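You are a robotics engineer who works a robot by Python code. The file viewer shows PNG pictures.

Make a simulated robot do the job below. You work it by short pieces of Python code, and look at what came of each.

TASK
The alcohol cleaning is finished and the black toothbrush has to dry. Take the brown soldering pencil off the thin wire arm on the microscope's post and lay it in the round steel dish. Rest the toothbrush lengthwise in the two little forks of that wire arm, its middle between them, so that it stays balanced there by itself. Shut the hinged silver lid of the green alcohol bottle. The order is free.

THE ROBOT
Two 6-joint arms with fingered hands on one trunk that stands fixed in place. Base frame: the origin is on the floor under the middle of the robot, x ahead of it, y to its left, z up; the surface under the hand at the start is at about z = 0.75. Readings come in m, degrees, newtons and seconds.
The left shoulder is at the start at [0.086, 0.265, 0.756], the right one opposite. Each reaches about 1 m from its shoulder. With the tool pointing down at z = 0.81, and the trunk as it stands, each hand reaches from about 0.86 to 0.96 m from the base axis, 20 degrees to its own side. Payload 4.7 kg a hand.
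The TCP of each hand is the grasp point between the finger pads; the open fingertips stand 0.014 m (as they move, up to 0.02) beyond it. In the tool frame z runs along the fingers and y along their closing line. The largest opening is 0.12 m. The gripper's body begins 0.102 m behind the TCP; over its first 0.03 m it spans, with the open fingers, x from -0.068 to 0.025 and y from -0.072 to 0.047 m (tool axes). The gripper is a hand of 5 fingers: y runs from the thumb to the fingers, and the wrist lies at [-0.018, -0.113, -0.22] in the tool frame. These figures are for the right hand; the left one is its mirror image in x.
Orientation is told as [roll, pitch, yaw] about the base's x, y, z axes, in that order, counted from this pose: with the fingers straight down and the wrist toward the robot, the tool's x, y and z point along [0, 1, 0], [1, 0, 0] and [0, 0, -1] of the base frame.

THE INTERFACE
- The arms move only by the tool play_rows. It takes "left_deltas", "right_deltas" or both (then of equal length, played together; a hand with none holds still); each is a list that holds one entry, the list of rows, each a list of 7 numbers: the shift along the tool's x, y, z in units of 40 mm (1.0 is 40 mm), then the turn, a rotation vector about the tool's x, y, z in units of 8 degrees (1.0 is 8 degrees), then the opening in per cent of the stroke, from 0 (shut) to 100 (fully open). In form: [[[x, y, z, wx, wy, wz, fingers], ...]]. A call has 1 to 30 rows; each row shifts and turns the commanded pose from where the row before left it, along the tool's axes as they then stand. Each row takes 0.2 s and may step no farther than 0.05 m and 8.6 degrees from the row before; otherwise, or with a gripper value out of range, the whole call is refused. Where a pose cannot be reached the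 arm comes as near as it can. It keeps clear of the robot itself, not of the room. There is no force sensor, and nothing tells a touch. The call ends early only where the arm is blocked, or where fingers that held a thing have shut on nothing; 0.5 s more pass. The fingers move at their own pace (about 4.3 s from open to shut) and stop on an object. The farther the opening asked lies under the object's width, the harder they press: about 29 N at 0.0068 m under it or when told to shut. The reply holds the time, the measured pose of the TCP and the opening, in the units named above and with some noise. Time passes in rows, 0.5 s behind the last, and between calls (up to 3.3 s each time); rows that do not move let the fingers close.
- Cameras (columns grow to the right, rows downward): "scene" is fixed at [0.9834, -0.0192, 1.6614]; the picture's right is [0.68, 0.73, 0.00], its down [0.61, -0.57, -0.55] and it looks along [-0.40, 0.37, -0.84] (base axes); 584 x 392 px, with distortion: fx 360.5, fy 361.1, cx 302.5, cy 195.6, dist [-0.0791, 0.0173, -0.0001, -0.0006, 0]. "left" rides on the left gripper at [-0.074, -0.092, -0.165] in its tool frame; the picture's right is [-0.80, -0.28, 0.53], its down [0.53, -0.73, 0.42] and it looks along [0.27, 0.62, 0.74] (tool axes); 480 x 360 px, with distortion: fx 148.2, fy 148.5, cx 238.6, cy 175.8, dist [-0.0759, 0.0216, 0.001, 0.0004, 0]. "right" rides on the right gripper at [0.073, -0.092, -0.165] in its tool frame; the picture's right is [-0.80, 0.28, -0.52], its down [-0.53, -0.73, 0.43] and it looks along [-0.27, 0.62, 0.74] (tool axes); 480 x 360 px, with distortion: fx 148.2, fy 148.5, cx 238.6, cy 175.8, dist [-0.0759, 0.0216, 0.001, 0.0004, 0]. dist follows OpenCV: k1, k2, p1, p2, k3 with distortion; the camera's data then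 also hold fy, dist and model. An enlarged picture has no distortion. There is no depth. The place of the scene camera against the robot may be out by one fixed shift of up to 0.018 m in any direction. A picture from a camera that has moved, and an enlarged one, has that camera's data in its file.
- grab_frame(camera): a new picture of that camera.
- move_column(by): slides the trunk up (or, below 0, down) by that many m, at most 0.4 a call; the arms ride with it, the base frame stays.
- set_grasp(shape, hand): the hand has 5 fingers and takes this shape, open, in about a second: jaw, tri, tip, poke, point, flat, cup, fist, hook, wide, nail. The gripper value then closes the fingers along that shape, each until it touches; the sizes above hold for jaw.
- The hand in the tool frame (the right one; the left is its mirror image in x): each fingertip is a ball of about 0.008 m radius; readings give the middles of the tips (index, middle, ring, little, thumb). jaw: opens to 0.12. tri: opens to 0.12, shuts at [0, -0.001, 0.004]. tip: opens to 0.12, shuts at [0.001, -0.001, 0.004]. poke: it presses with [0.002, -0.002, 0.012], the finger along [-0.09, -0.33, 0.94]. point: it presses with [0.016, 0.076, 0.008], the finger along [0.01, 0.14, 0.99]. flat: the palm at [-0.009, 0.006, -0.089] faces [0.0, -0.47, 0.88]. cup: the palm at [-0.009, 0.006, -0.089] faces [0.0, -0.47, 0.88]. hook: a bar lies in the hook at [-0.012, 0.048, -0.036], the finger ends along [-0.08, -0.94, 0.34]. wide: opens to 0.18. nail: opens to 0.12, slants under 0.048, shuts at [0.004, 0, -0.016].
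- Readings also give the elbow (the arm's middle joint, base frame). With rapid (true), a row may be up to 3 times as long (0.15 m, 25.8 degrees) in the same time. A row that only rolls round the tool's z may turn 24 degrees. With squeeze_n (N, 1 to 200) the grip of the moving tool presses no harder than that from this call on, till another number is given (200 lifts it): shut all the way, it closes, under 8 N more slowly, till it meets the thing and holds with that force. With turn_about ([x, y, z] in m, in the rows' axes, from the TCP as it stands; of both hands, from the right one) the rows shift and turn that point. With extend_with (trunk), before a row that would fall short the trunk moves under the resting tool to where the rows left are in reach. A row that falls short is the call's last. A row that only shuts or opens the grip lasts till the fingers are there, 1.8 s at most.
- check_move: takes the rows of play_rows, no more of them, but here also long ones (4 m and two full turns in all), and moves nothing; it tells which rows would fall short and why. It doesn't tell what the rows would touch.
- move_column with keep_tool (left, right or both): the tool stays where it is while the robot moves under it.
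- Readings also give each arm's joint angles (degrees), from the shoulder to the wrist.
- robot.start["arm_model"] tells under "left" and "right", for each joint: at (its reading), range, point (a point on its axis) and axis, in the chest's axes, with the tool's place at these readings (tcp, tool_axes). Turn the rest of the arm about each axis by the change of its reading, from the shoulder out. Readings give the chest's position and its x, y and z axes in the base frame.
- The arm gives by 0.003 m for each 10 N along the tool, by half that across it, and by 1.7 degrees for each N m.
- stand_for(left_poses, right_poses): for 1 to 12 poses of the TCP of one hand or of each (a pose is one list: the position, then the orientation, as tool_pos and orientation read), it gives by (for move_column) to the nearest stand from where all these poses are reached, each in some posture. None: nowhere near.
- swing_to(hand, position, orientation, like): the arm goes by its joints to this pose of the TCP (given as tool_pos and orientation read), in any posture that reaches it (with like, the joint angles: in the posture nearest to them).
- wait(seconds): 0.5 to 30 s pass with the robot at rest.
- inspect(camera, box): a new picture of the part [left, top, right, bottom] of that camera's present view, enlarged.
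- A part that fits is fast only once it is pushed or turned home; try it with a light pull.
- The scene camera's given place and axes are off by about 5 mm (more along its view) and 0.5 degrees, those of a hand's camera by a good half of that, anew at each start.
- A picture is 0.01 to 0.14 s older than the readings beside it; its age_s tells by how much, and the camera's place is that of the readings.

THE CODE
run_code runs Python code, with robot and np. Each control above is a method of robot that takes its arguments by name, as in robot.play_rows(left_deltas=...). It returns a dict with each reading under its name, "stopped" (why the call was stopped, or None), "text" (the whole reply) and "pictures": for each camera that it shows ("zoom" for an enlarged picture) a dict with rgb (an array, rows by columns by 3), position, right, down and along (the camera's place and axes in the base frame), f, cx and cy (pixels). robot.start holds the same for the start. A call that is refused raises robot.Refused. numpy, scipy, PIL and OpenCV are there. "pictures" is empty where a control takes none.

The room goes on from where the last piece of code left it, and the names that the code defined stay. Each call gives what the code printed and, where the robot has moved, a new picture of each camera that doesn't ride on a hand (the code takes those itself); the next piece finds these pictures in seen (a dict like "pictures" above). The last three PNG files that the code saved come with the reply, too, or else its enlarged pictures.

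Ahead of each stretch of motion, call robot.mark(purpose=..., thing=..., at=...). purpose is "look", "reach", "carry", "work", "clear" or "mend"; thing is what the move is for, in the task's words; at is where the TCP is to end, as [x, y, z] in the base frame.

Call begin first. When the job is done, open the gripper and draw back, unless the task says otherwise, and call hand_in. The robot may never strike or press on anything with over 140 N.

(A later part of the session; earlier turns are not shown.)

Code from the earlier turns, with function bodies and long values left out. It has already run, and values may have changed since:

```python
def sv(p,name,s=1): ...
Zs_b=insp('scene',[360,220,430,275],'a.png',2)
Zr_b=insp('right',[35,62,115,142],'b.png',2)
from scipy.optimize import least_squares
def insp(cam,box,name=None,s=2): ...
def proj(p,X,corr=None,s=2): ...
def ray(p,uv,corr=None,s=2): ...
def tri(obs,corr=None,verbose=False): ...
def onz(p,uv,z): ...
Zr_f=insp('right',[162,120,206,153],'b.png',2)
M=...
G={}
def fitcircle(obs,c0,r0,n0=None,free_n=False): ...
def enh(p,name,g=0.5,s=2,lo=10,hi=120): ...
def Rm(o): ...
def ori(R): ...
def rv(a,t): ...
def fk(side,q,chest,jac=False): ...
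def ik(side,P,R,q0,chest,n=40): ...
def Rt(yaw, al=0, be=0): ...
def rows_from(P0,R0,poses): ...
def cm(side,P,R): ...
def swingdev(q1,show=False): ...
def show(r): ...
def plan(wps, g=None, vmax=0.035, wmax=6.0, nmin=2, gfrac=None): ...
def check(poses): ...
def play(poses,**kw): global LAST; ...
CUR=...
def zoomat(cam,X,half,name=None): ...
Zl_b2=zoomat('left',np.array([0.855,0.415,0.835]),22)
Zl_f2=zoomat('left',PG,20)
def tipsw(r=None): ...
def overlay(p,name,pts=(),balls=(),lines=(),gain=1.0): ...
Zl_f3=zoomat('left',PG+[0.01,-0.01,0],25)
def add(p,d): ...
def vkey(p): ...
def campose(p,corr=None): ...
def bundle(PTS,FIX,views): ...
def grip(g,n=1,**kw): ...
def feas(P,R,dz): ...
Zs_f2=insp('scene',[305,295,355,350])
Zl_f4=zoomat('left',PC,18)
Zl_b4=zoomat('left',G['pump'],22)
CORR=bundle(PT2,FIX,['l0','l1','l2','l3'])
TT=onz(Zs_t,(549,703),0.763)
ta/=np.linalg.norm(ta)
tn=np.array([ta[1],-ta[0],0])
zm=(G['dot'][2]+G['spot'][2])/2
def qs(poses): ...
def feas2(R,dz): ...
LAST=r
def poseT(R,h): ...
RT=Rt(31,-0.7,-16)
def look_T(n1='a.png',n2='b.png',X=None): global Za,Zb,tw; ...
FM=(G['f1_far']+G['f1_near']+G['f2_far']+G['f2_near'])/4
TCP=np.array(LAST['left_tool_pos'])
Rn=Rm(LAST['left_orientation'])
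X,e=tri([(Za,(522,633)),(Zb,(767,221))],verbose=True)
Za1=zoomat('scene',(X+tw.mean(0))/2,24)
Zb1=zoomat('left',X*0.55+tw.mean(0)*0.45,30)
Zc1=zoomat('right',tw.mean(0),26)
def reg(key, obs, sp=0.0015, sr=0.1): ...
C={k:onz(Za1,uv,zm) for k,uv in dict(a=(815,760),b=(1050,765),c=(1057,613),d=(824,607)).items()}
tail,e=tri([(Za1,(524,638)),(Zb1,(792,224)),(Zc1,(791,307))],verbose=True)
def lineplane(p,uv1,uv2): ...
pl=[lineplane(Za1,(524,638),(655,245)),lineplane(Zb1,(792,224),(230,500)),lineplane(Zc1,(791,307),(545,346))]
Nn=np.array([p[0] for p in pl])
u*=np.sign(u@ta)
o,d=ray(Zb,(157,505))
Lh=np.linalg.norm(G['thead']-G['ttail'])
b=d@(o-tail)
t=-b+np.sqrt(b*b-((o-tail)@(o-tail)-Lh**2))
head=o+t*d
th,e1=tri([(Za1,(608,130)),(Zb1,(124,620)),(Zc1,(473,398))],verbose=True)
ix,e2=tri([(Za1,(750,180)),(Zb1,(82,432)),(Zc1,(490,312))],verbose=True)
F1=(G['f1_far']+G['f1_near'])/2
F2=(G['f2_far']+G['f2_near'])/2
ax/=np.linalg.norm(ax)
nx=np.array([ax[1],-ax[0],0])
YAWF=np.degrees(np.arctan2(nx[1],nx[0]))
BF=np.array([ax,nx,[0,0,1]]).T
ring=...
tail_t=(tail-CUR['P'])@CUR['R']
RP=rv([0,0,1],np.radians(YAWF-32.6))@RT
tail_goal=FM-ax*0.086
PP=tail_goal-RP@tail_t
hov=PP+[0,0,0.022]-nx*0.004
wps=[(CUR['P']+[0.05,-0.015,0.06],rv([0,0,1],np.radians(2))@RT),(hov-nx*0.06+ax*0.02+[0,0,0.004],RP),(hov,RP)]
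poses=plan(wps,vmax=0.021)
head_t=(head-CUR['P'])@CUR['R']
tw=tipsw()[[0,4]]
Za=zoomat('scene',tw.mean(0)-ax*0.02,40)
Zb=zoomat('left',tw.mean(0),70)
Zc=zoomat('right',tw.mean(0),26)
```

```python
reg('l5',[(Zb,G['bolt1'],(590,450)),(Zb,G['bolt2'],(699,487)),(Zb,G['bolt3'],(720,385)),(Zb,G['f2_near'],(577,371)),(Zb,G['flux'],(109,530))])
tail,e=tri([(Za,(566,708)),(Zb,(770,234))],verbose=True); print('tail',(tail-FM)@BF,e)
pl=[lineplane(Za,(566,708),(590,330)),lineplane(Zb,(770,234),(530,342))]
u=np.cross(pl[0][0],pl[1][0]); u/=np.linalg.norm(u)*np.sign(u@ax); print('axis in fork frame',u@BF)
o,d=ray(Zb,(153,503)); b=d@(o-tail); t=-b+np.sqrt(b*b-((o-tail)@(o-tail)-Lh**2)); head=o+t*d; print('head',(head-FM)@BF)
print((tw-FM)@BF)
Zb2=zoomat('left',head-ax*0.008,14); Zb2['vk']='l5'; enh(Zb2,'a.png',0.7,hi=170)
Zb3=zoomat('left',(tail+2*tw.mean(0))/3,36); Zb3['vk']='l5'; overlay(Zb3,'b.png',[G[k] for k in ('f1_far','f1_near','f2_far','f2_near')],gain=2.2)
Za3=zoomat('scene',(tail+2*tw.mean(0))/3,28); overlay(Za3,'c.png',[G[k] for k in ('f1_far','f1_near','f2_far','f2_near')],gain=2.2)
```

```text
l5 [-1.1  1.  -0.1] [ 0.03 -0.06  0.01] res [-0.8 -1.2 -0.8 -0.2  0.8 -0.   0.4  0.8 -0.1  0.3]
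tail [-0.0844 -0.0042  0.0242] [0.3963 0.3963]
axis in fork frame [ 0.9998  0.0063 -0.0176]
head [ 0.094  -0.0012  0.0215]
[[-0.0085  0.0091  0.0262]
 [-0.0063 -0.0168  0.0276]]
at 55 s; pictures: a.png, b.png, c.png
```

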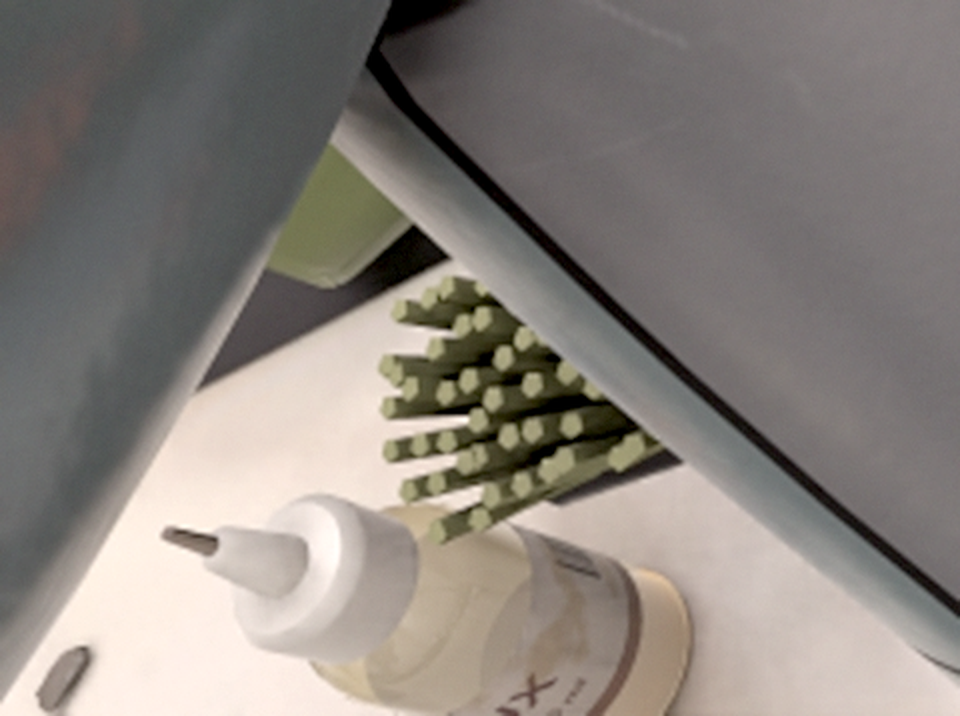

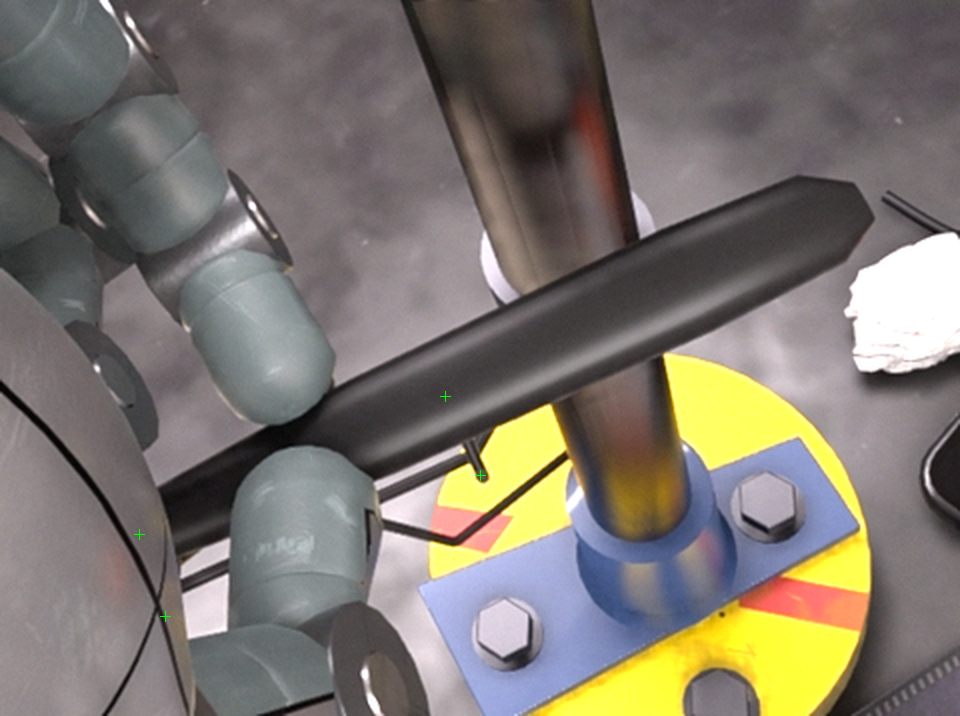

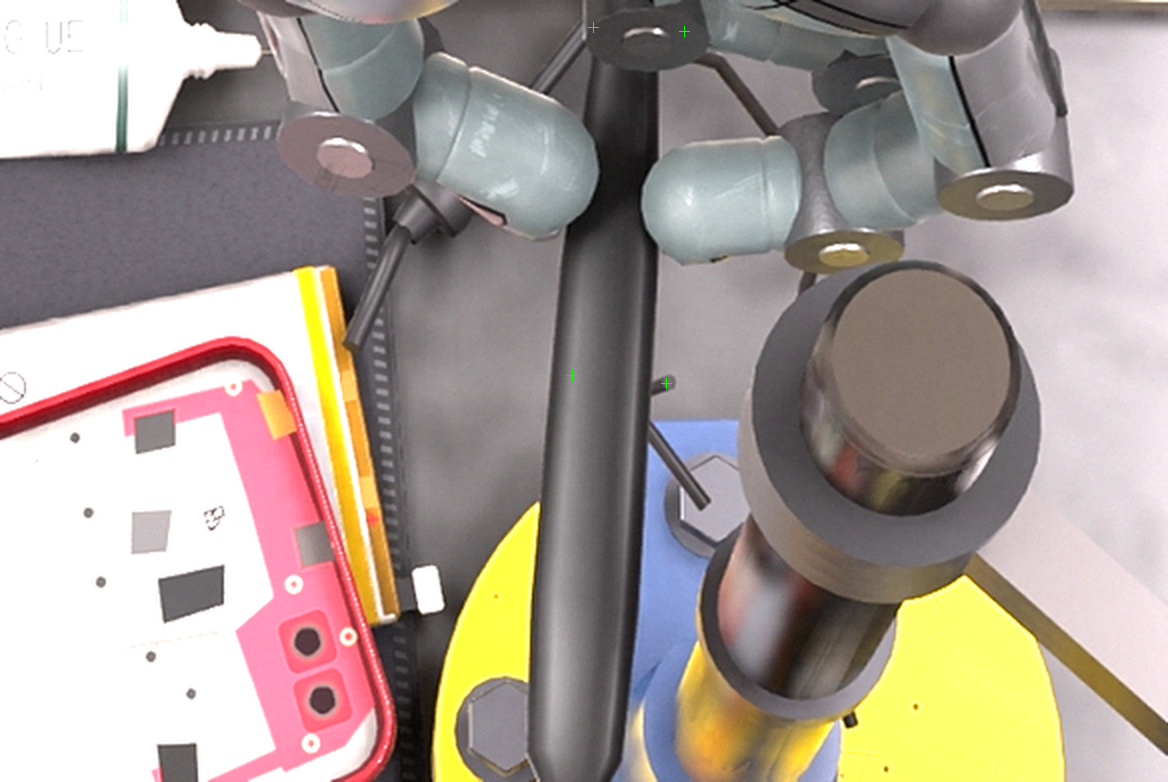

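```python
H0=CUR['P'].copy(); sh=nx*0.0038-ax*0.001
r=play([(H0+sh*0.5+[0,0,-0.002],RP,0.),(H0+sh*0.9+[0,0,-0.007],RP,0.),(H0+sh+[0,0,-0.012],RP,0.),(H0+sh+[0,0,-0.015],RP,0.),(H0+sh+[0,0,-0.016],RP,0.)])
FK=[G[k] for k in ('f1_far','f1_near','f2_far','f2_near')]
def look_F():
    global Za,Zb,Zb2
    Za=insp('scene',[290,293,370,368]); overlay(Za,'a.png',FK,gain=2.2)
    Zb=insp('left',[150,130,320,258]); enh(Zb,'b.png',0.8,hi=150)
    Zb2=insp('left',[215,160,295,220]); enh(Zb2,'c.png',0.8,hi=150)
look_F()
```

```text
t 56.0 stopped None pos [0.8865, 0.1284, 0.9211] ori [-16.0, 0.7, 39.8] w 0.0051 
 tips [[-0.0046, 0.01, -0.0152], [0.0099, -0.0045, -0.0654], [0.0301, -0.007, -0.0737], [0.0441, -0.0088, -0.0806], [-0.0034, -0.016, -0.0166]] 
 q [65.8, 3.8, 0.0, 65.4, -10.3, -94.6, 57.2] chest [0.0059, 0.0003, 1.1136]
 cmd [0.8862 0.1276 0.9216] [-16.       0.7     39.6535] 0.0
at 56 s; pictures: scene, a.png, b.png, c.png
```

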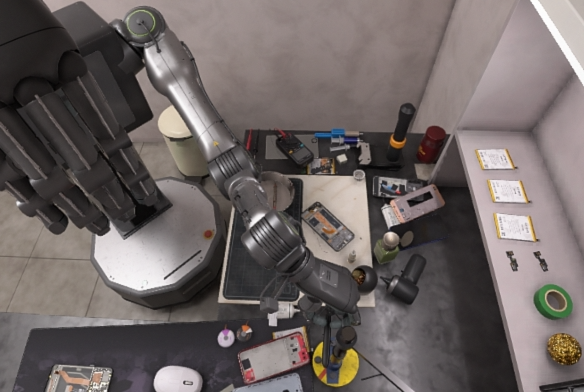

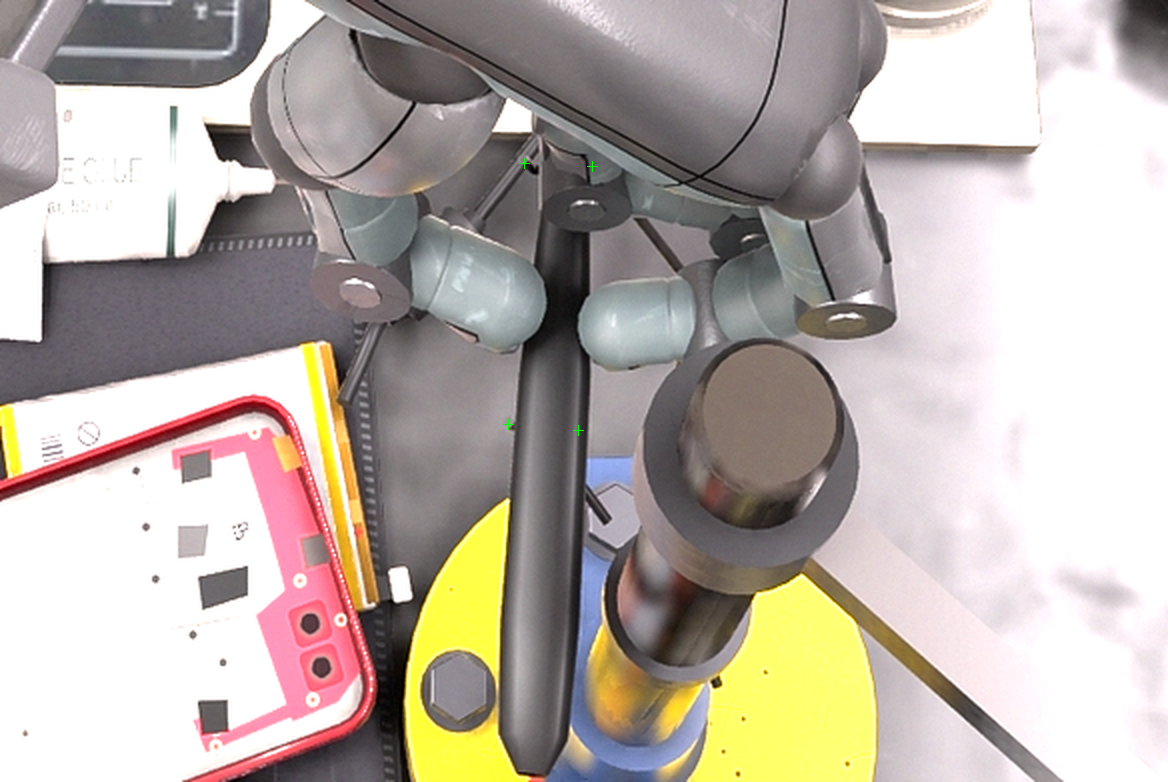

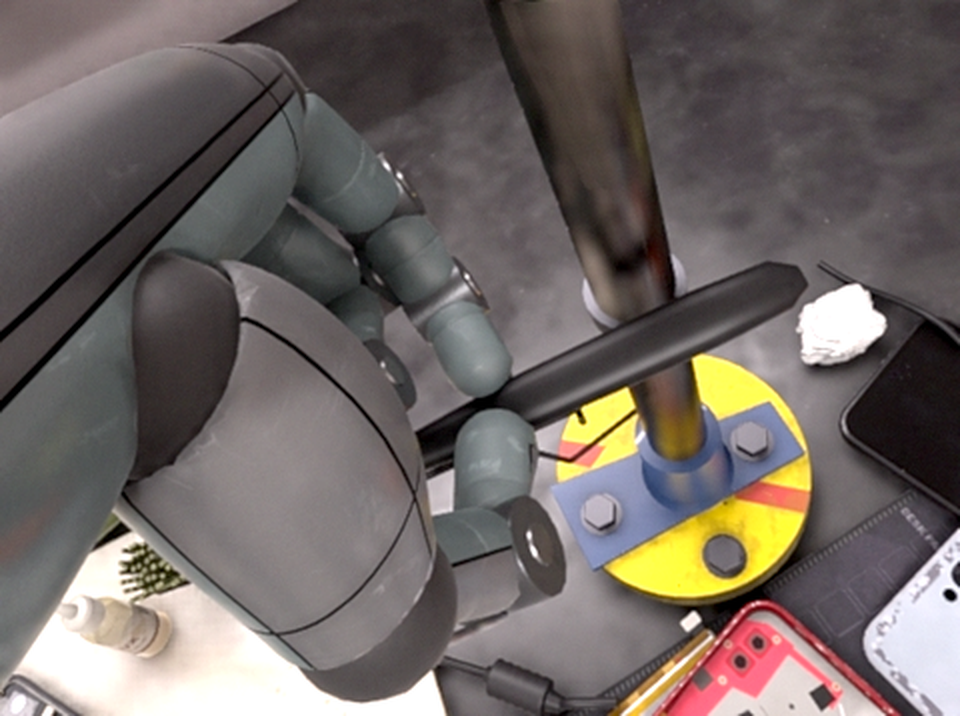

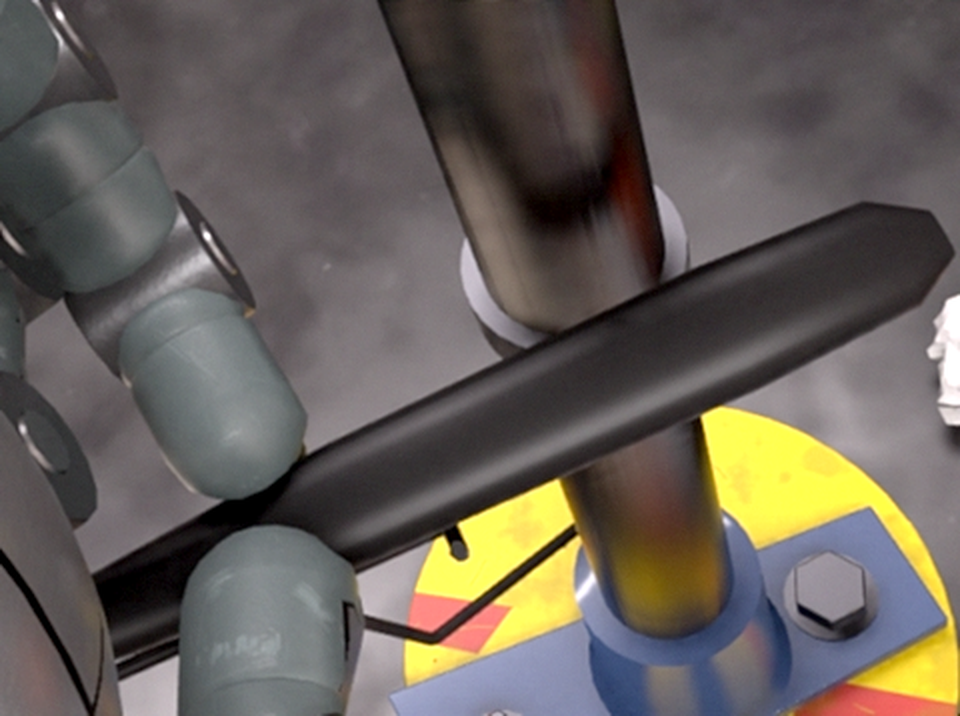

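```python
reg('l6',[(Zb,G['bolt1'],(600,511)),(Zb,G['bolt2'],(726,554)),(Zb2,G['bolt3'],(830,589)),(Zb2,G['f2_near'],(459,550)),(Zb,G['flux'],(59,612))])
tail,e=tri([(Za,(531,774)),(Zb2,(942,233))],verbose=True); print('tail',(tail-FM)@BF,e)
pl=[lineplane(Za,(535,730),(554,385)),lineplane(Zb2,(893,254),(365,498))]
u=np.cross(pl[0][0],pl[1][0]); u/=np.linalg.norm(u)*np.sign(u@ax); print('axis in fork frame',u@BF)
for a in (-0.07,-0.0248,-0.007,0.0248):
    X=np.linalg.solve(np.array([pl[0][0],pl[1][0],ax]),[pl[0][1],pl[1][1],ax@FM+a]); print((X-FM)@BF)
print((onz(Za,(551,428),0.934)-FM)@BF,(onz(Za,(564,240),0.931)-FM)@BF)
for uv in ((504,190),(601,200),(484,551),(578,564)): print('prong',(onz(Zs_f2,uv,0.9266)-FM)@BF)
o,d=ray(Zl_f4,(267,281)); t=((F1-o)@ax)/(d@ax); print('corner',(o+t*d-FM)@BF)
o,d=ray(Zl_f4,(340,250)); t=((F1-o)@ax)/(d@ax); print('corner',(o+t*d-FM)@BF)
```

```text
l6 [-2.  -1.1 -2.9] [ 0.19 -0.1   0.31] res [ 0.8 -0.3 -0.4  0.1  0.1 -0.2  0.6  1.4 -2.9 -4.1]
tail [-0.0864  0.0005  0.0087] [0.501 0.501]
axis in fork frame [ 0.9998  0.0012 -0.0217]
[-0.07    0.0012  0.0067]
[-0.0248  0.0013  0.0057]
[-0.007   0.0013  0.0054]
[0.0248 0.0014 0.0047]
[-0.0263  0.0011  0.0074] [0.0094 0.0018 0.0044]
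prong [ 0.0254 -0.0069 -0.    ]
prong [ 0.0252  0.0071 -0.    ]
prong [-0.0245 -0.0066 -0.    ]
prong [-0.025   0.0065 -0.    ]
corner [ 0.0248  0.0047 -0.0064]
corner [ 0.0248 -0.0044 -0.007 ]
at 56 s; pictures: none, as the robot has not moved
```

```python
H1=CUR['P'].copy(); Zb_prev=Zb; Zb2_prev=Zb2
r=play([(H1-nx*0.0011+[0,0,-0.0012],RP,0.),(H1-nx*0.0013+[0,0,-0.003],RP,0.),(H1-nx*0.0013+[0,0,-0.0043],RP,0.)])
look_F()
```

```text
t 56.8 stopped None pos [0.8863, 0.127, 0.9189] ori [-16.0, 0.6, 39.8] w 0.0058 
 tips [[-0.0046, 0.01, -0.0152], [0.0099, -0.0045, -0.0654], [0.0301, -0.007, -0.0737], [0.0441, -0.0088, -0.0806], [-0.0032, -0.014, -0.0172]] 
 q [65.4, 3.6, 0.0, 65.8, -10.5, -94.6, 57.3] chest [0.0057, 0.0003, 1.1136]
 cmd [0.8852 0.1267 0.9173] [-16.       0.7     39.6535] 0.0
at 57 s; pictures: scene, a.png, b.png, c.png
```

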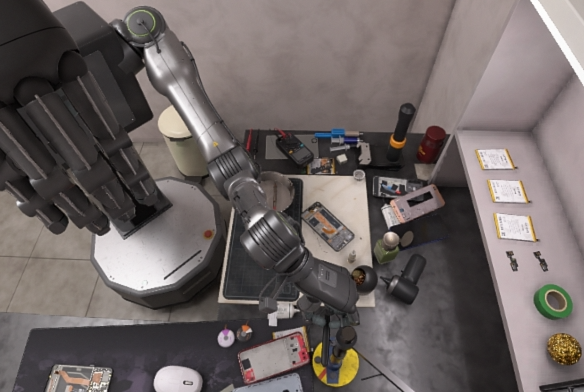

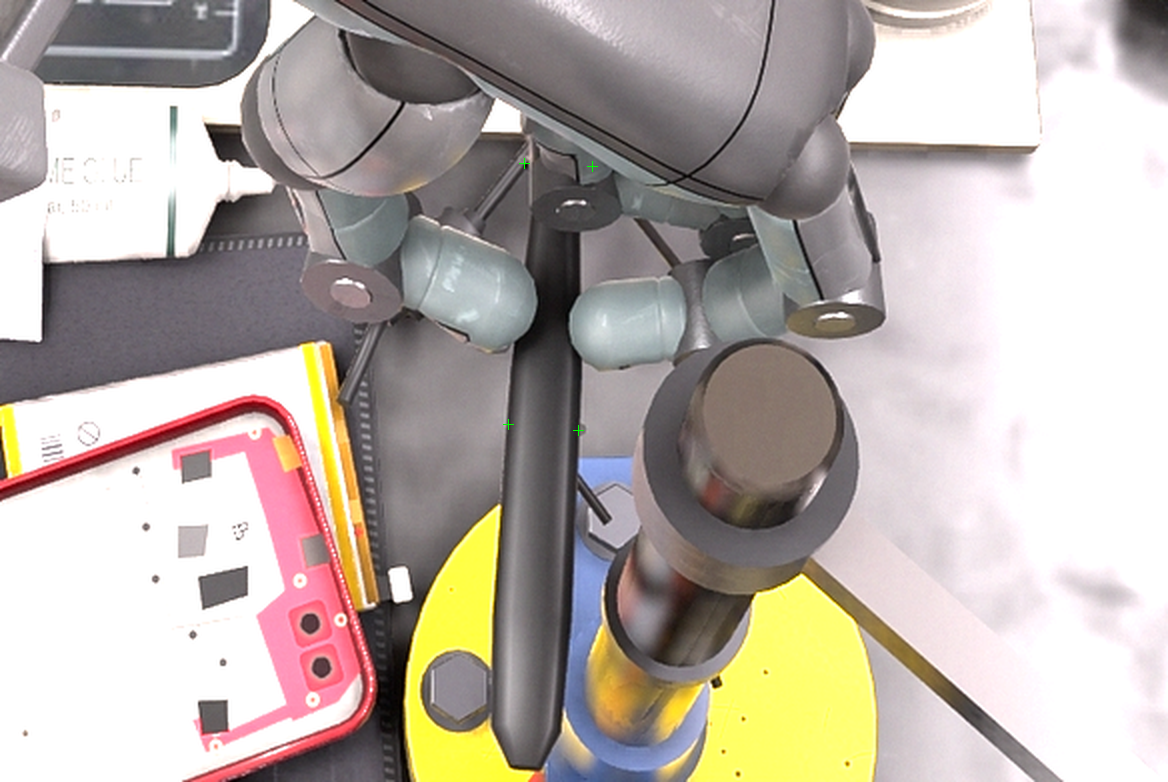

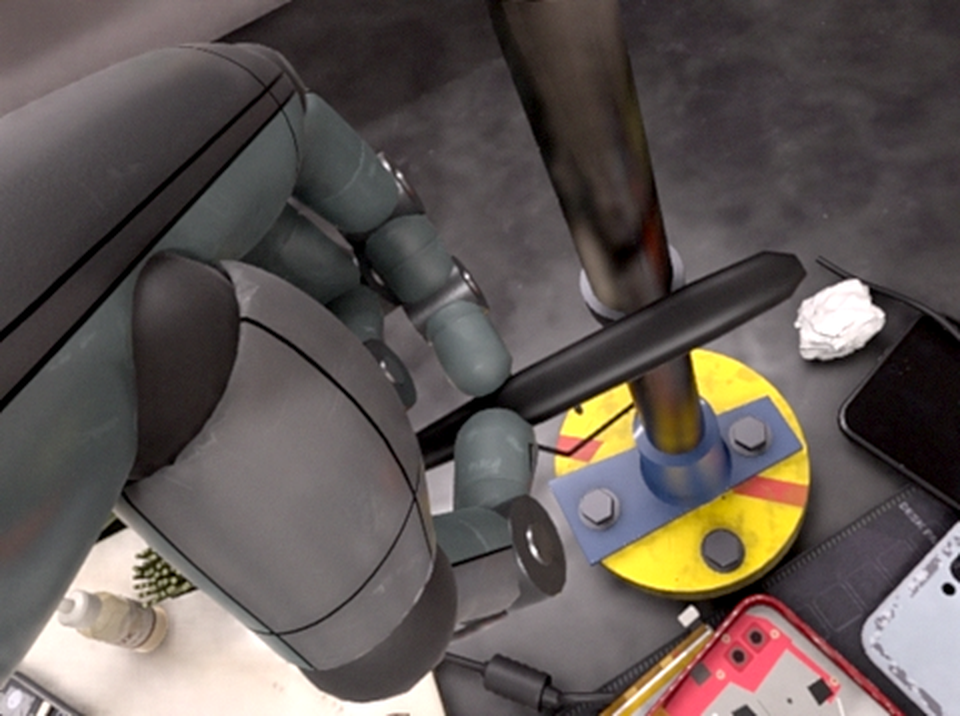

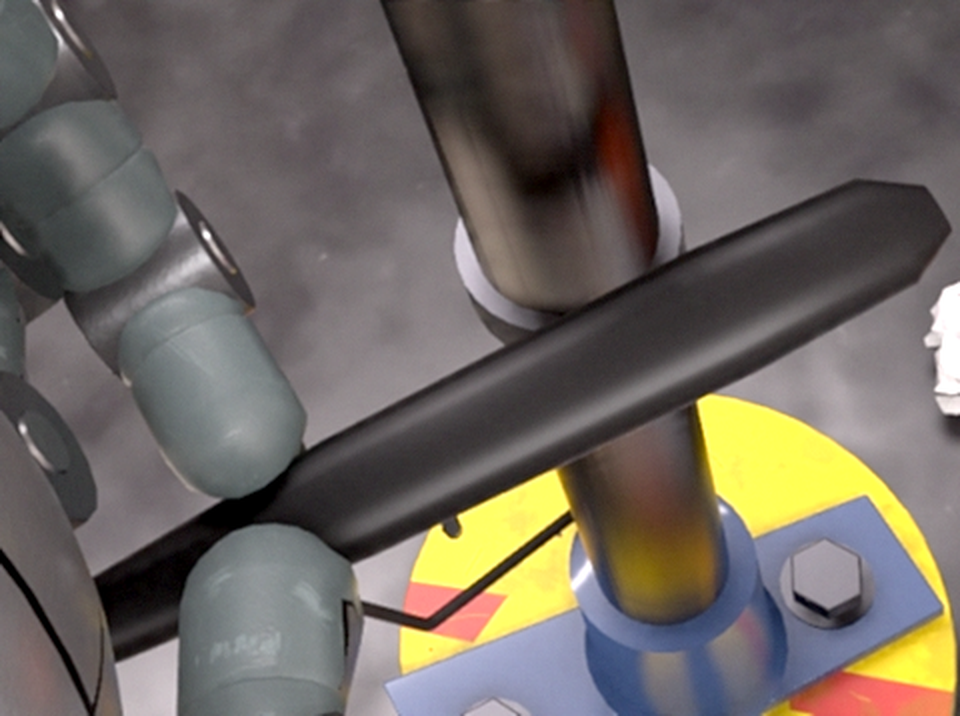

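```python
reg('l7',[(Zb,G['bolt1'],(598,506)),(Zb,G['bolt2'],(723,549)),(Zb2,G['bolt3'],(826,577)),(Zb2,G['f2_near'],(451,528))])
tail,e=tri([(Za,(526,768)),(Zb2,(937,208))],verbose=True); print('tail',(tail-FM)@BF,e)
pl=[lineplane(Za,(527,725),(545,385)),lineplane(Zb2,(888,231),(363,491))]
u=np.cross(pl[0][0],pl[1][0]); u/=np.linalg.norm(u)*np.sign(u@ax); print('axis in fork frame',u@BF)
for a in (-0.07,-0.0248,-0.007,0.0248):
    X=np.linalg.solve(np.array([pl[0][0],pl[1][0],ax]),[pl[0][1],pl[1][1],ax@FM+a]); print((X-FM)@BF)
Za4=insp('scene',[308,300,348,342]); overlay(Za4,'a.png',FK,gain=2.6)
Zb4=insp('left',[218,185,262,218]); enh(Zb4,'b.png',0.7,lo=0,hi=110)
Zc4=zoomat('right',FM-ax*0.04,14); enh(Zc4,'c.png',0.8,hi=150)
```

```text
l7 [-1.7 -0.6 -0.3] [ 0.03 -0.01 -0.  ] res [-0.4 -0.6 -0.1  0.5  0.5 -0.3 -0.3  0.1]
tail [-0.0854 -0.0002  0.0096] [0.1622 0.1622]
axis in fork frame [ 0.9961  0.0004 -0.0881]
[-0.07   -0.0003  0.0085]
[-0.0248 -0.0003  0.0045]
[-0.007  -0.0003  0.0029]
[ 0.0248 -0.0003  0.0001]
at 57 s; pictures: a.png, b.png, c.png
```

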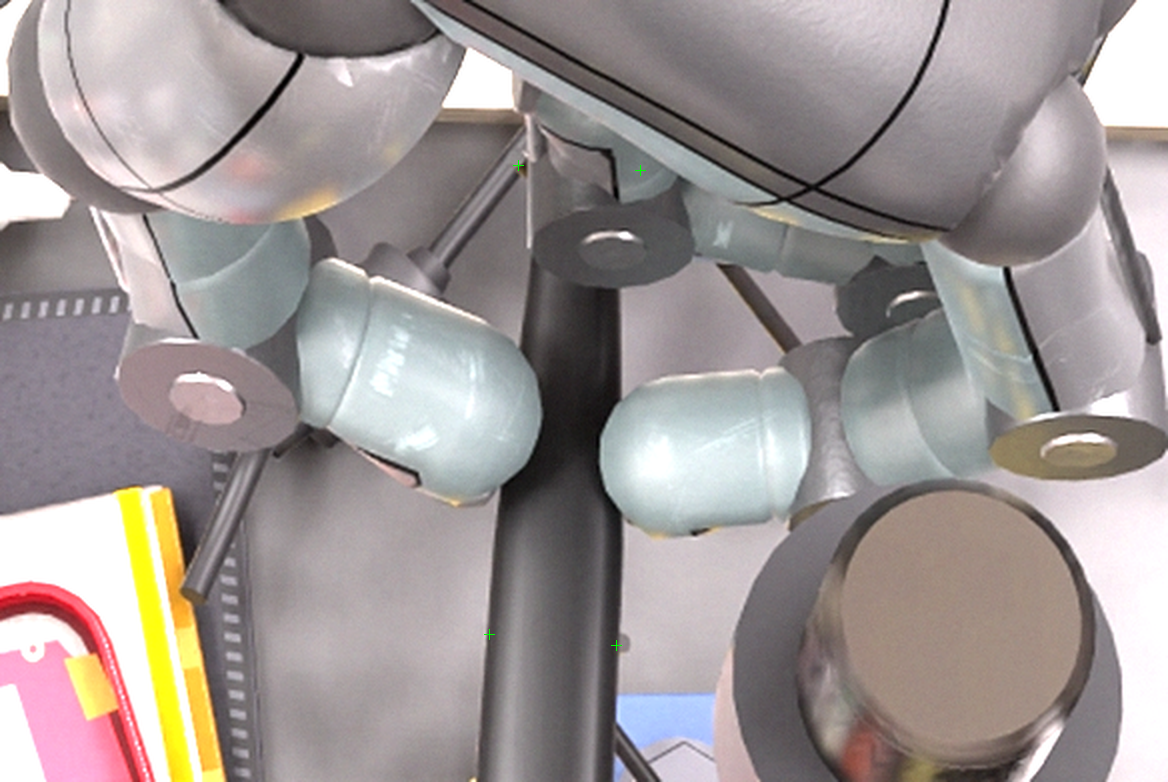

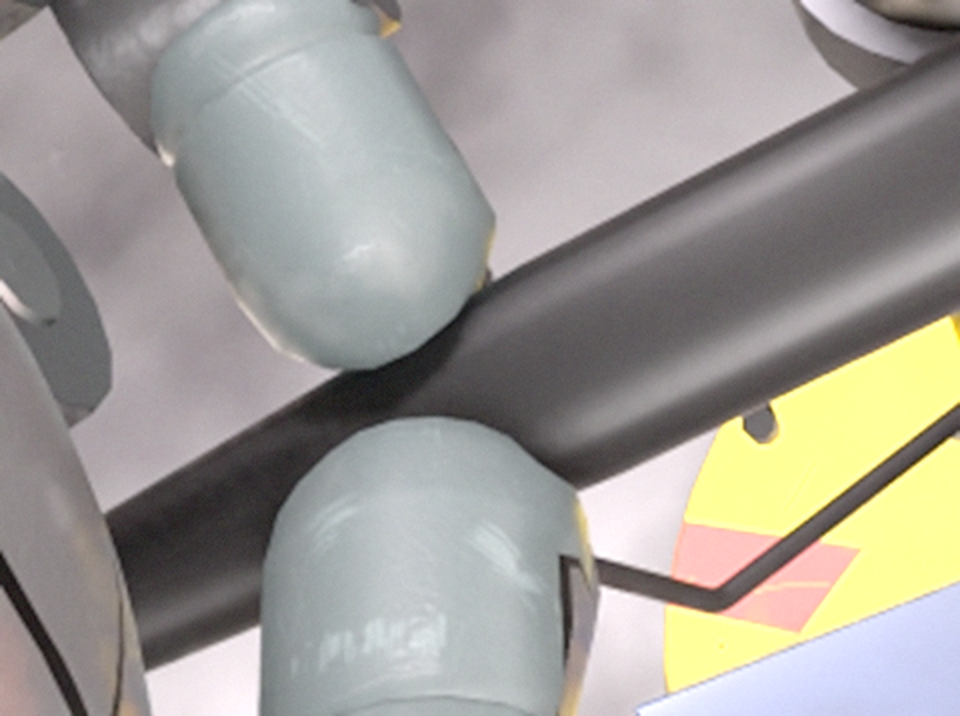

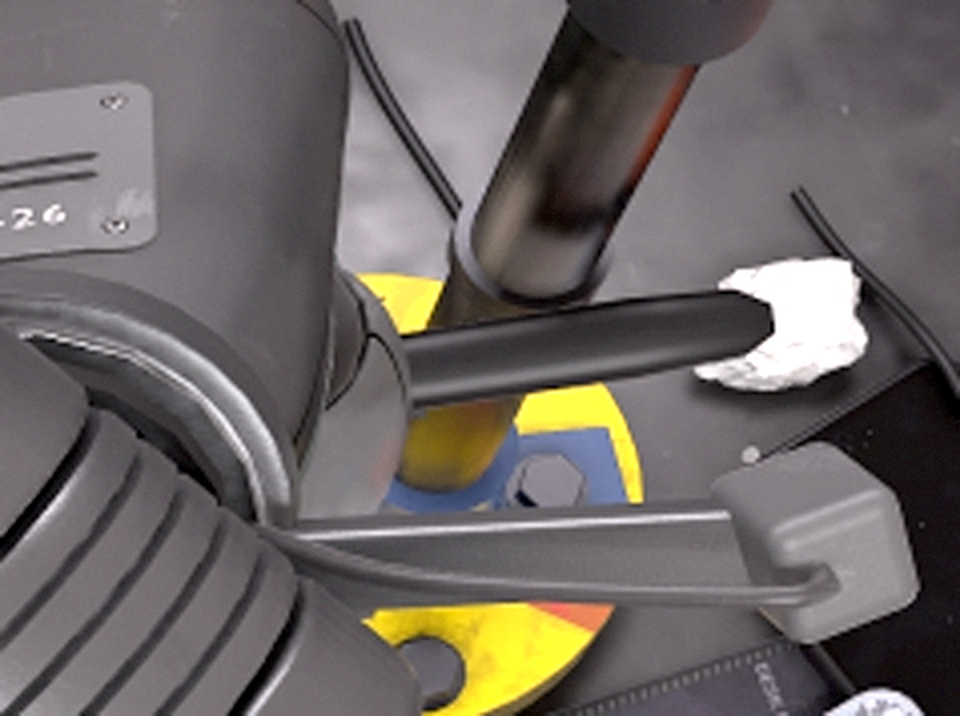

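```python
H2=CUR['P']+nx*0.0004+[0,0,0.0006]
robot.mark(purpose='clear',thing='black toothbrush',at=[float(x) for x in H2+ax*0.01+[0,0,0.05]])
r=play([(H2,RP,0.),(H2,RP,5.),(H2,RP,8.),(H2,RP,11.),(H2,RP,14.),(H2,RP,18.),(H2,RP,22.),(H2,RP,25.)])
look_F()
```

```text
t 59.4 stopped None pos [0.8852, 0.127, 0.9181] ori [-16.0, 0.7, 39.8] w 0.03 
 tips [[-0.0024, 0.0242, -0.0154], [0.0091, -0.0059, -0.0576], [0.0289, -0.0085, -0.0667], [0.0429, -0.0101, -0.0739], [-0.0029, -0.0244, -0.0157]] 
 q [65.4, 3.6, 0.0, 65.6, -10.5, -94.5, 57.3] chest [0.0059, 0.0003, 1.1136]
 cmd [0.8855 0.127  0.9179] [-16.       0.7     39.6535] 25.0
at 59 s; pictures: scene, a.png, b.png, c.png
```

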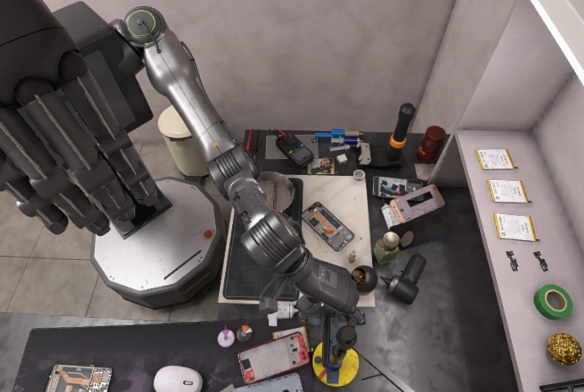

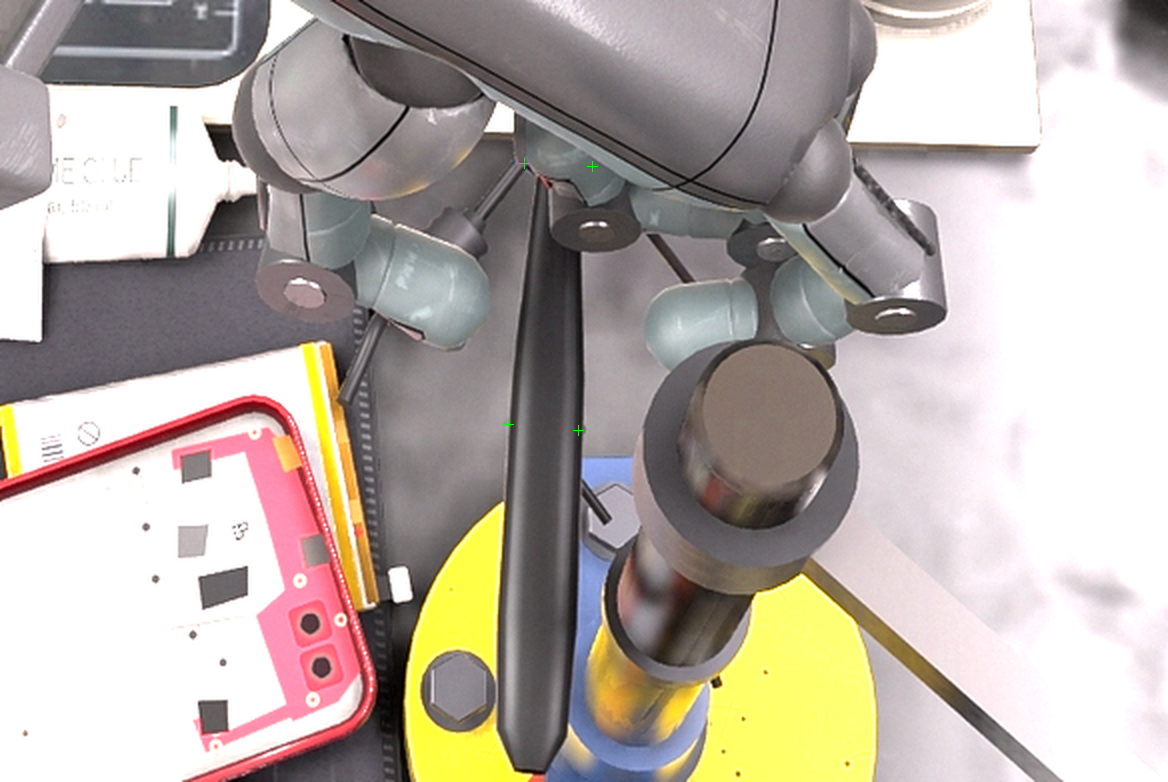

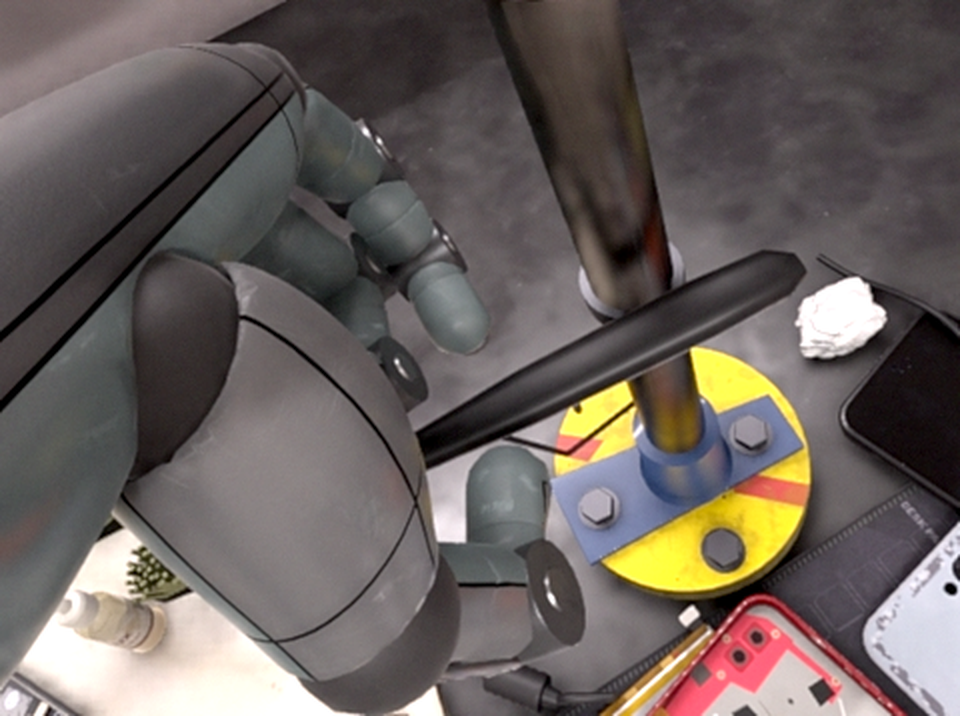

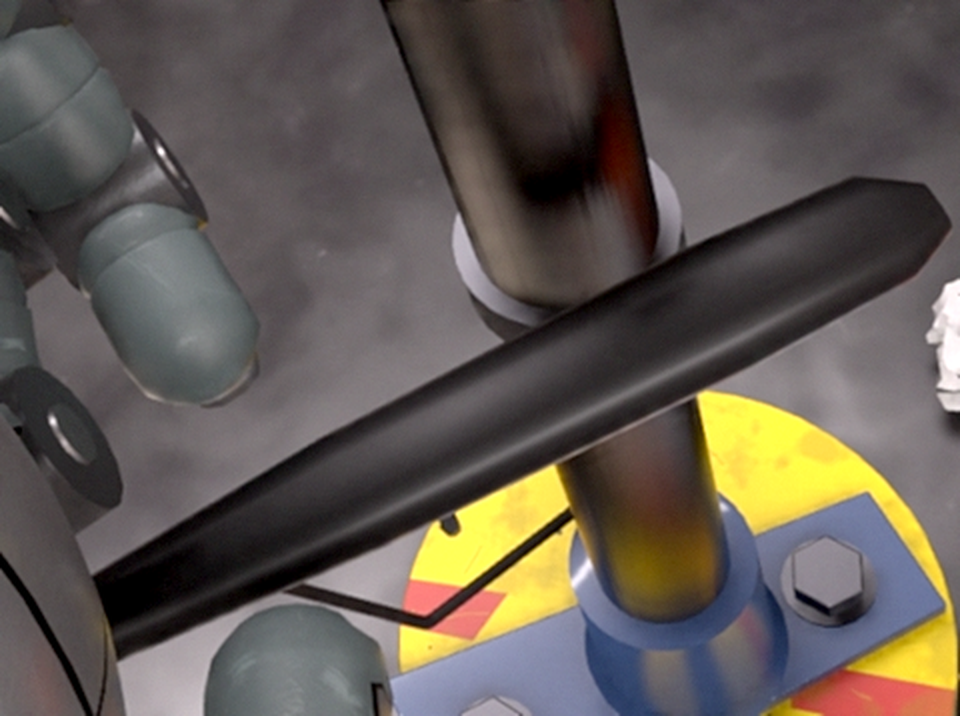

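```python
cup=fitcircle([(Zs_b,[(415,260),(520,171),(638,275),(535,370)]),(Zr_b,[(258,310),(335,270),(482,345),(405,383)]),(Zl_b2,[(421,405),(535,307),(653,400),(540,498)]),(Zl_b4,[(421,432),(565,295),(545,378),(480,345)])],[.838,.406,.85],.019); print('cup',cup)
lid=fitcircle([(Zs_b,[(667,310),(790,158),(835,215),(710,374),(705,215),(795,315)]),(Zr_b,[(264,125),(325,78),(495,215),(435,262),(430,120),(320,215)]),(Zl_b2,[(298,215),(412,107),(514,200),(400,311)]),(Zl_b4,[(295,222),(395,113),(503,235),(405,345)])],[.867,.423,.87],.02,[np.radians(210),np.radians(30)],True); print('lid',lid,np.degrees(np.arctan2(-lid[2][1],-lid[2][0])),np.degrees(np.arccos(lid[2][2])))
bu=lid[0]-cup[0]; bu[2]=0; bu/=np.linalg.norm(bu); bv=np.array([-bu[1],bu[0],0]); BB=np.array([bu,bv,[0,0,1]]).T; YAWB=np.degrees(np.arctan2(bu[1],bu[0])); print(YAWB,(lid[0]-cup[0])@BB)
for n,a,b in (('tab base R',(627,317),(420,284)),('tab base L',(638,269),(371,271)),('tab back top',(665,322),(428,262)),('tab back low',(645,331),(430,286))): print(n,(tri([(Zs_b,a),(Zr_b,b)])-cup[0])@BB)
W2=np.array([0.862,0.235,0.982]); RB=Rt(YAWB,3,0)
r=play(plan([(H2+ax*0.002+[0,0,0.028],RP),(H2+ax*0.03+[0,0,0.055],RP),(W2,Rt(35,1,-8))],vmax=0.02))
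robot.mark(purpose='reach',thing='hinged silver lid of the green alcohol bottle',at=[float(x) for x in cup[0]+bu*0.06+[0,0,0.03]])
r=robot.set_grasp(shape='poke',hand='left'); LAST=r; CUR['g']=100.; show(r)
Za=insp('scene',[270,240,400,375]); enh(Za,'a.png',0.8,hi=190)
Zb=zoomat('left',FM,50); enh(Zb,'b.png',0.8,hi=150)
Lb=robot.grab_frame(camera='left')['pictures']['left']; Lb['cam']='left'; overlay(Lb,'c.png',balls=tipsw(),gain=1.5)
```

```text
cup (array([0.8377, 0.4061, 0.8488]), np.float64(0.019466198305080475), array([0., 0., 1.]), np.float64(0.7771897126343942))
lid (array([0.8668, 0.4229, 0.8705]), np.float64(0.02025648568128174), array([-0.7716, -0.4282,  0.4704]), np.float64(0.7094276013376981)) 29.030423999934083 61.9409139224155
29.981931895828158 [0.0336 0.     0.0216]
tab base R [ 0.0183 -0.0045  0.0012]
tab base L [0.0188 0.005  0.0008]
tab back top [ 0.0244 -0.0053  0.004 ]
tab back low [ 0.0223 -0.0045 -0.0024]
t 62.5 stopped None pos [0.8629, 0.2349, 0.9821] ori [-8.0, -0.9, 34.9] w 0.0301 
 tips [[-0.0024, 0.0242, -0.0154], [0.0091, -0.0059, -0.0576], [0.0289, -0.0085, -0.0667], [0.0429, -0.0101, -0.0739], [-0.0029, -0.0244, -0.0157]] 
 q [66.6, 13.9, 0.0, 72.6, -4.0, -104.4, 43.4] chest [0.0059, 0.0007, 1.1136]
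 cmd [0.862 0.235 0.982] [-8. -1. 35.] 25.0
t 64.1 stopped None pos [0.8602, 0.2346, 0.9839] ori [-8.0, -0.9, 34.9] w 0.0001 
 tips [[-0.0018, 0.008, 0.0066], [0.0112, -0.004, -0.0524], [0.0299, -0.0094, -0.0602], [0.0451, -0.0098, -0.0663], [-0.0108, 0.0004, -0.0454]] 
 q [66.7, 13.9, 0.0, 72.8, -4.1, -104.6, 43.4] chest [0.0059, 0.0007, 1.1136]
 cmd [0.862 0.235 0.982] [-8. -1. 35.] 100.0
at 64 s; pictures: scene, a.png, b.png, c.png
```

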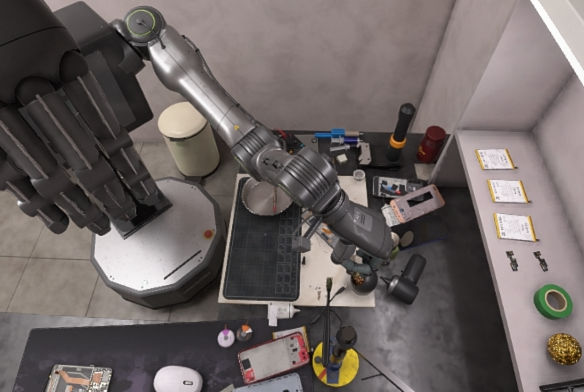

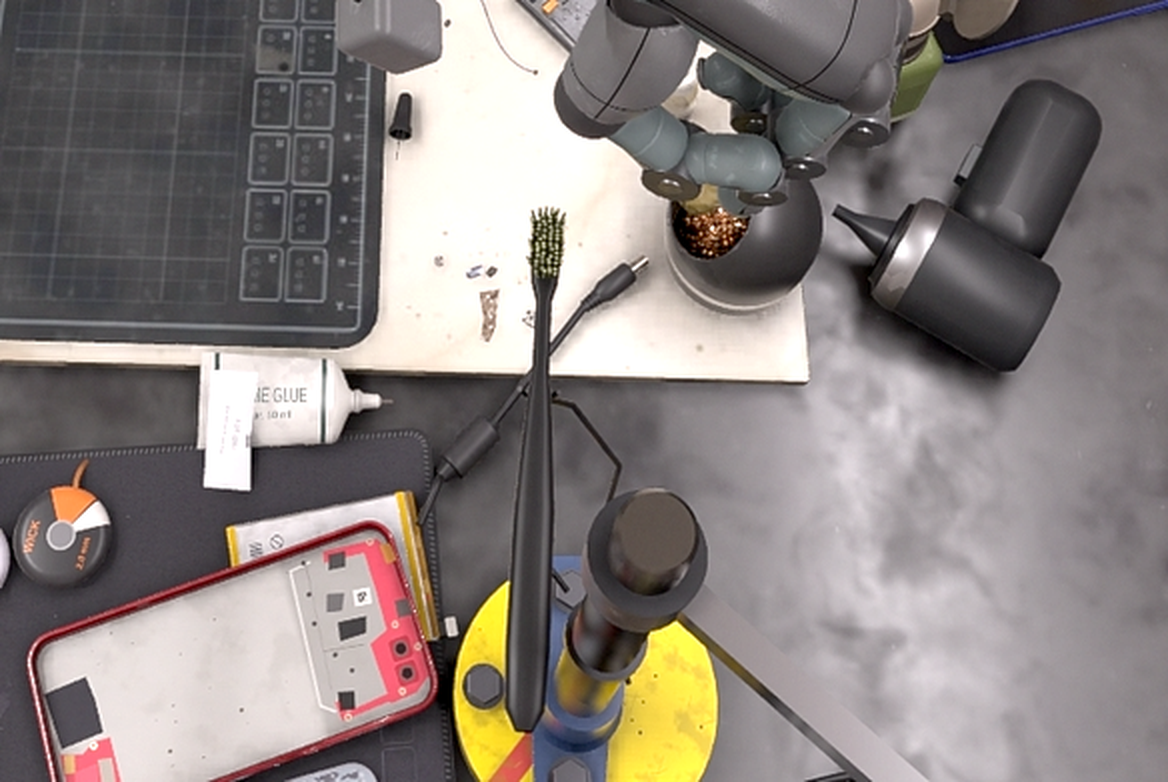

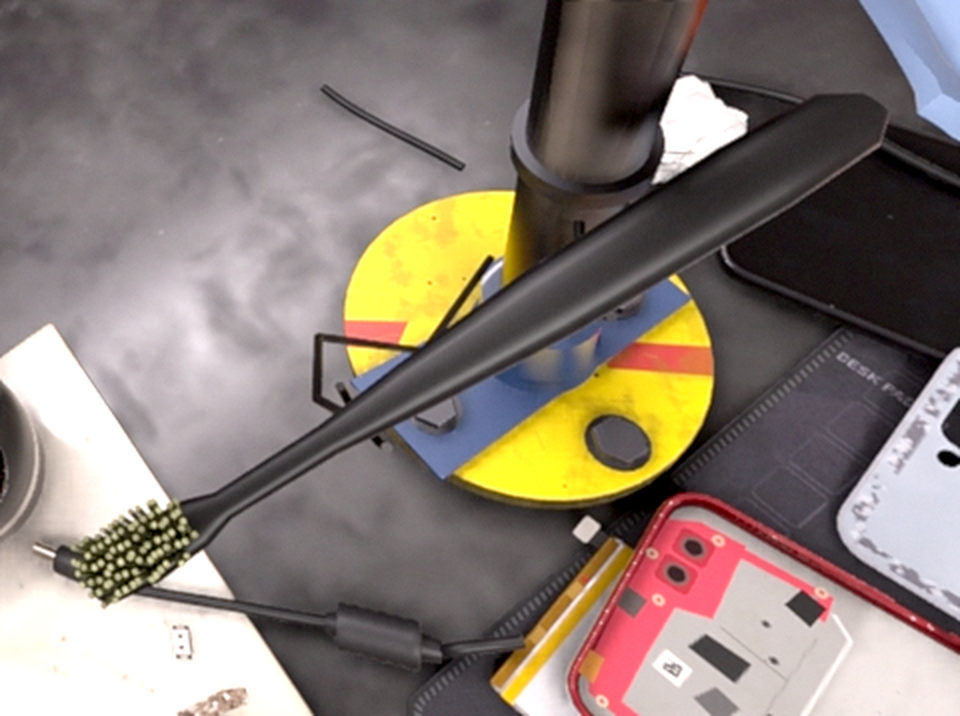

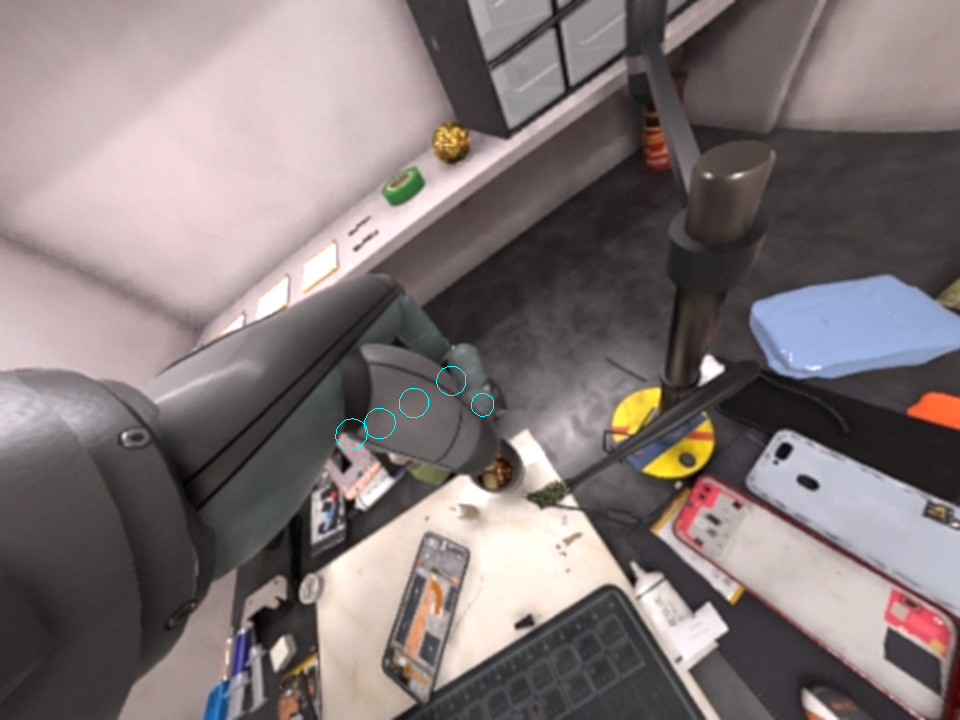

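```python
Za_tb1=insp('scene',[300,270,360,370])
HH=cup[0]+bu*0.0228+[0,0,0.001]; BALL=np.array([-0.001,0.008,0.006])
def ballP(u,v,w): return HH+bu*u+bv*v+np.array([0,0,w])-RB@BALL
def arc(th,extra=0.0):
    t=np.radians(th); r_=0.024+0.011*th/118; o=0.010+extra
    return ballP(-r_*np.cos(t)+o*np.sin(t),0,r_*np.sin(t)+o*np.cos(t))
st=ballP(0.037,0,0.028)
robot.mark(purpose='reach',thing='hinged silver lid of the green alcohol bottle',at=[float(x) for x in st])
r=play(plan([(ballP(0.033,-0.04,0.062),RB),(st,RB)],vmax=0.022))
tw=tipsw()[[0]]; print((tw-HH)@BB)
def look_B():
    global Za,Zb,Zc,tw
    tw=tipsw()[[0]]; print('ball',(tw-HH)@BB)
    Za=insp('scene',[360,215,430,275]); overlay(Za,'a.png',[HH,G['pump']],tw,gain=1.5)
    Zb=zoomat('left',HH-[0,0,0.01],38); overlay(Zb,'b.png',[HH,G['pump']],tw,gain=1.8)
    Zc=zoomat('right',HH,16); overlay(Zc,'c.png',[],[],gain=1.5)
look_B()
```

```text
t 67.7 stopped None pos [0.8804, 0.4342, 0.8831] ori [-0.1, -3.1, 29.9] w 0.0001 
 tips [[-0.0029, 0.0017, 0.0046], [0.0111, -0.0048, -0.0569], [0.0296, -0.0074, -0.0662], [0.0442, -0.0091, -0.0737], [-0.0086, -0.0042, -0.0485]] 
 q [58.1, 27.6, 0.0, 62.3, 4.9, -86.0, 29.4] chest [0.0055, 0.0013, 1.1132]
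 cmd [0.8818 0.4327 0.8834] [ 0.     -3.     29.9819] 100.0
[[0.0302 0.0001 0.0288]]
ball [[0.0302 0.0001 0.0288]]
at 68 s; pictures: scene, a.png, b.png, c.png
```

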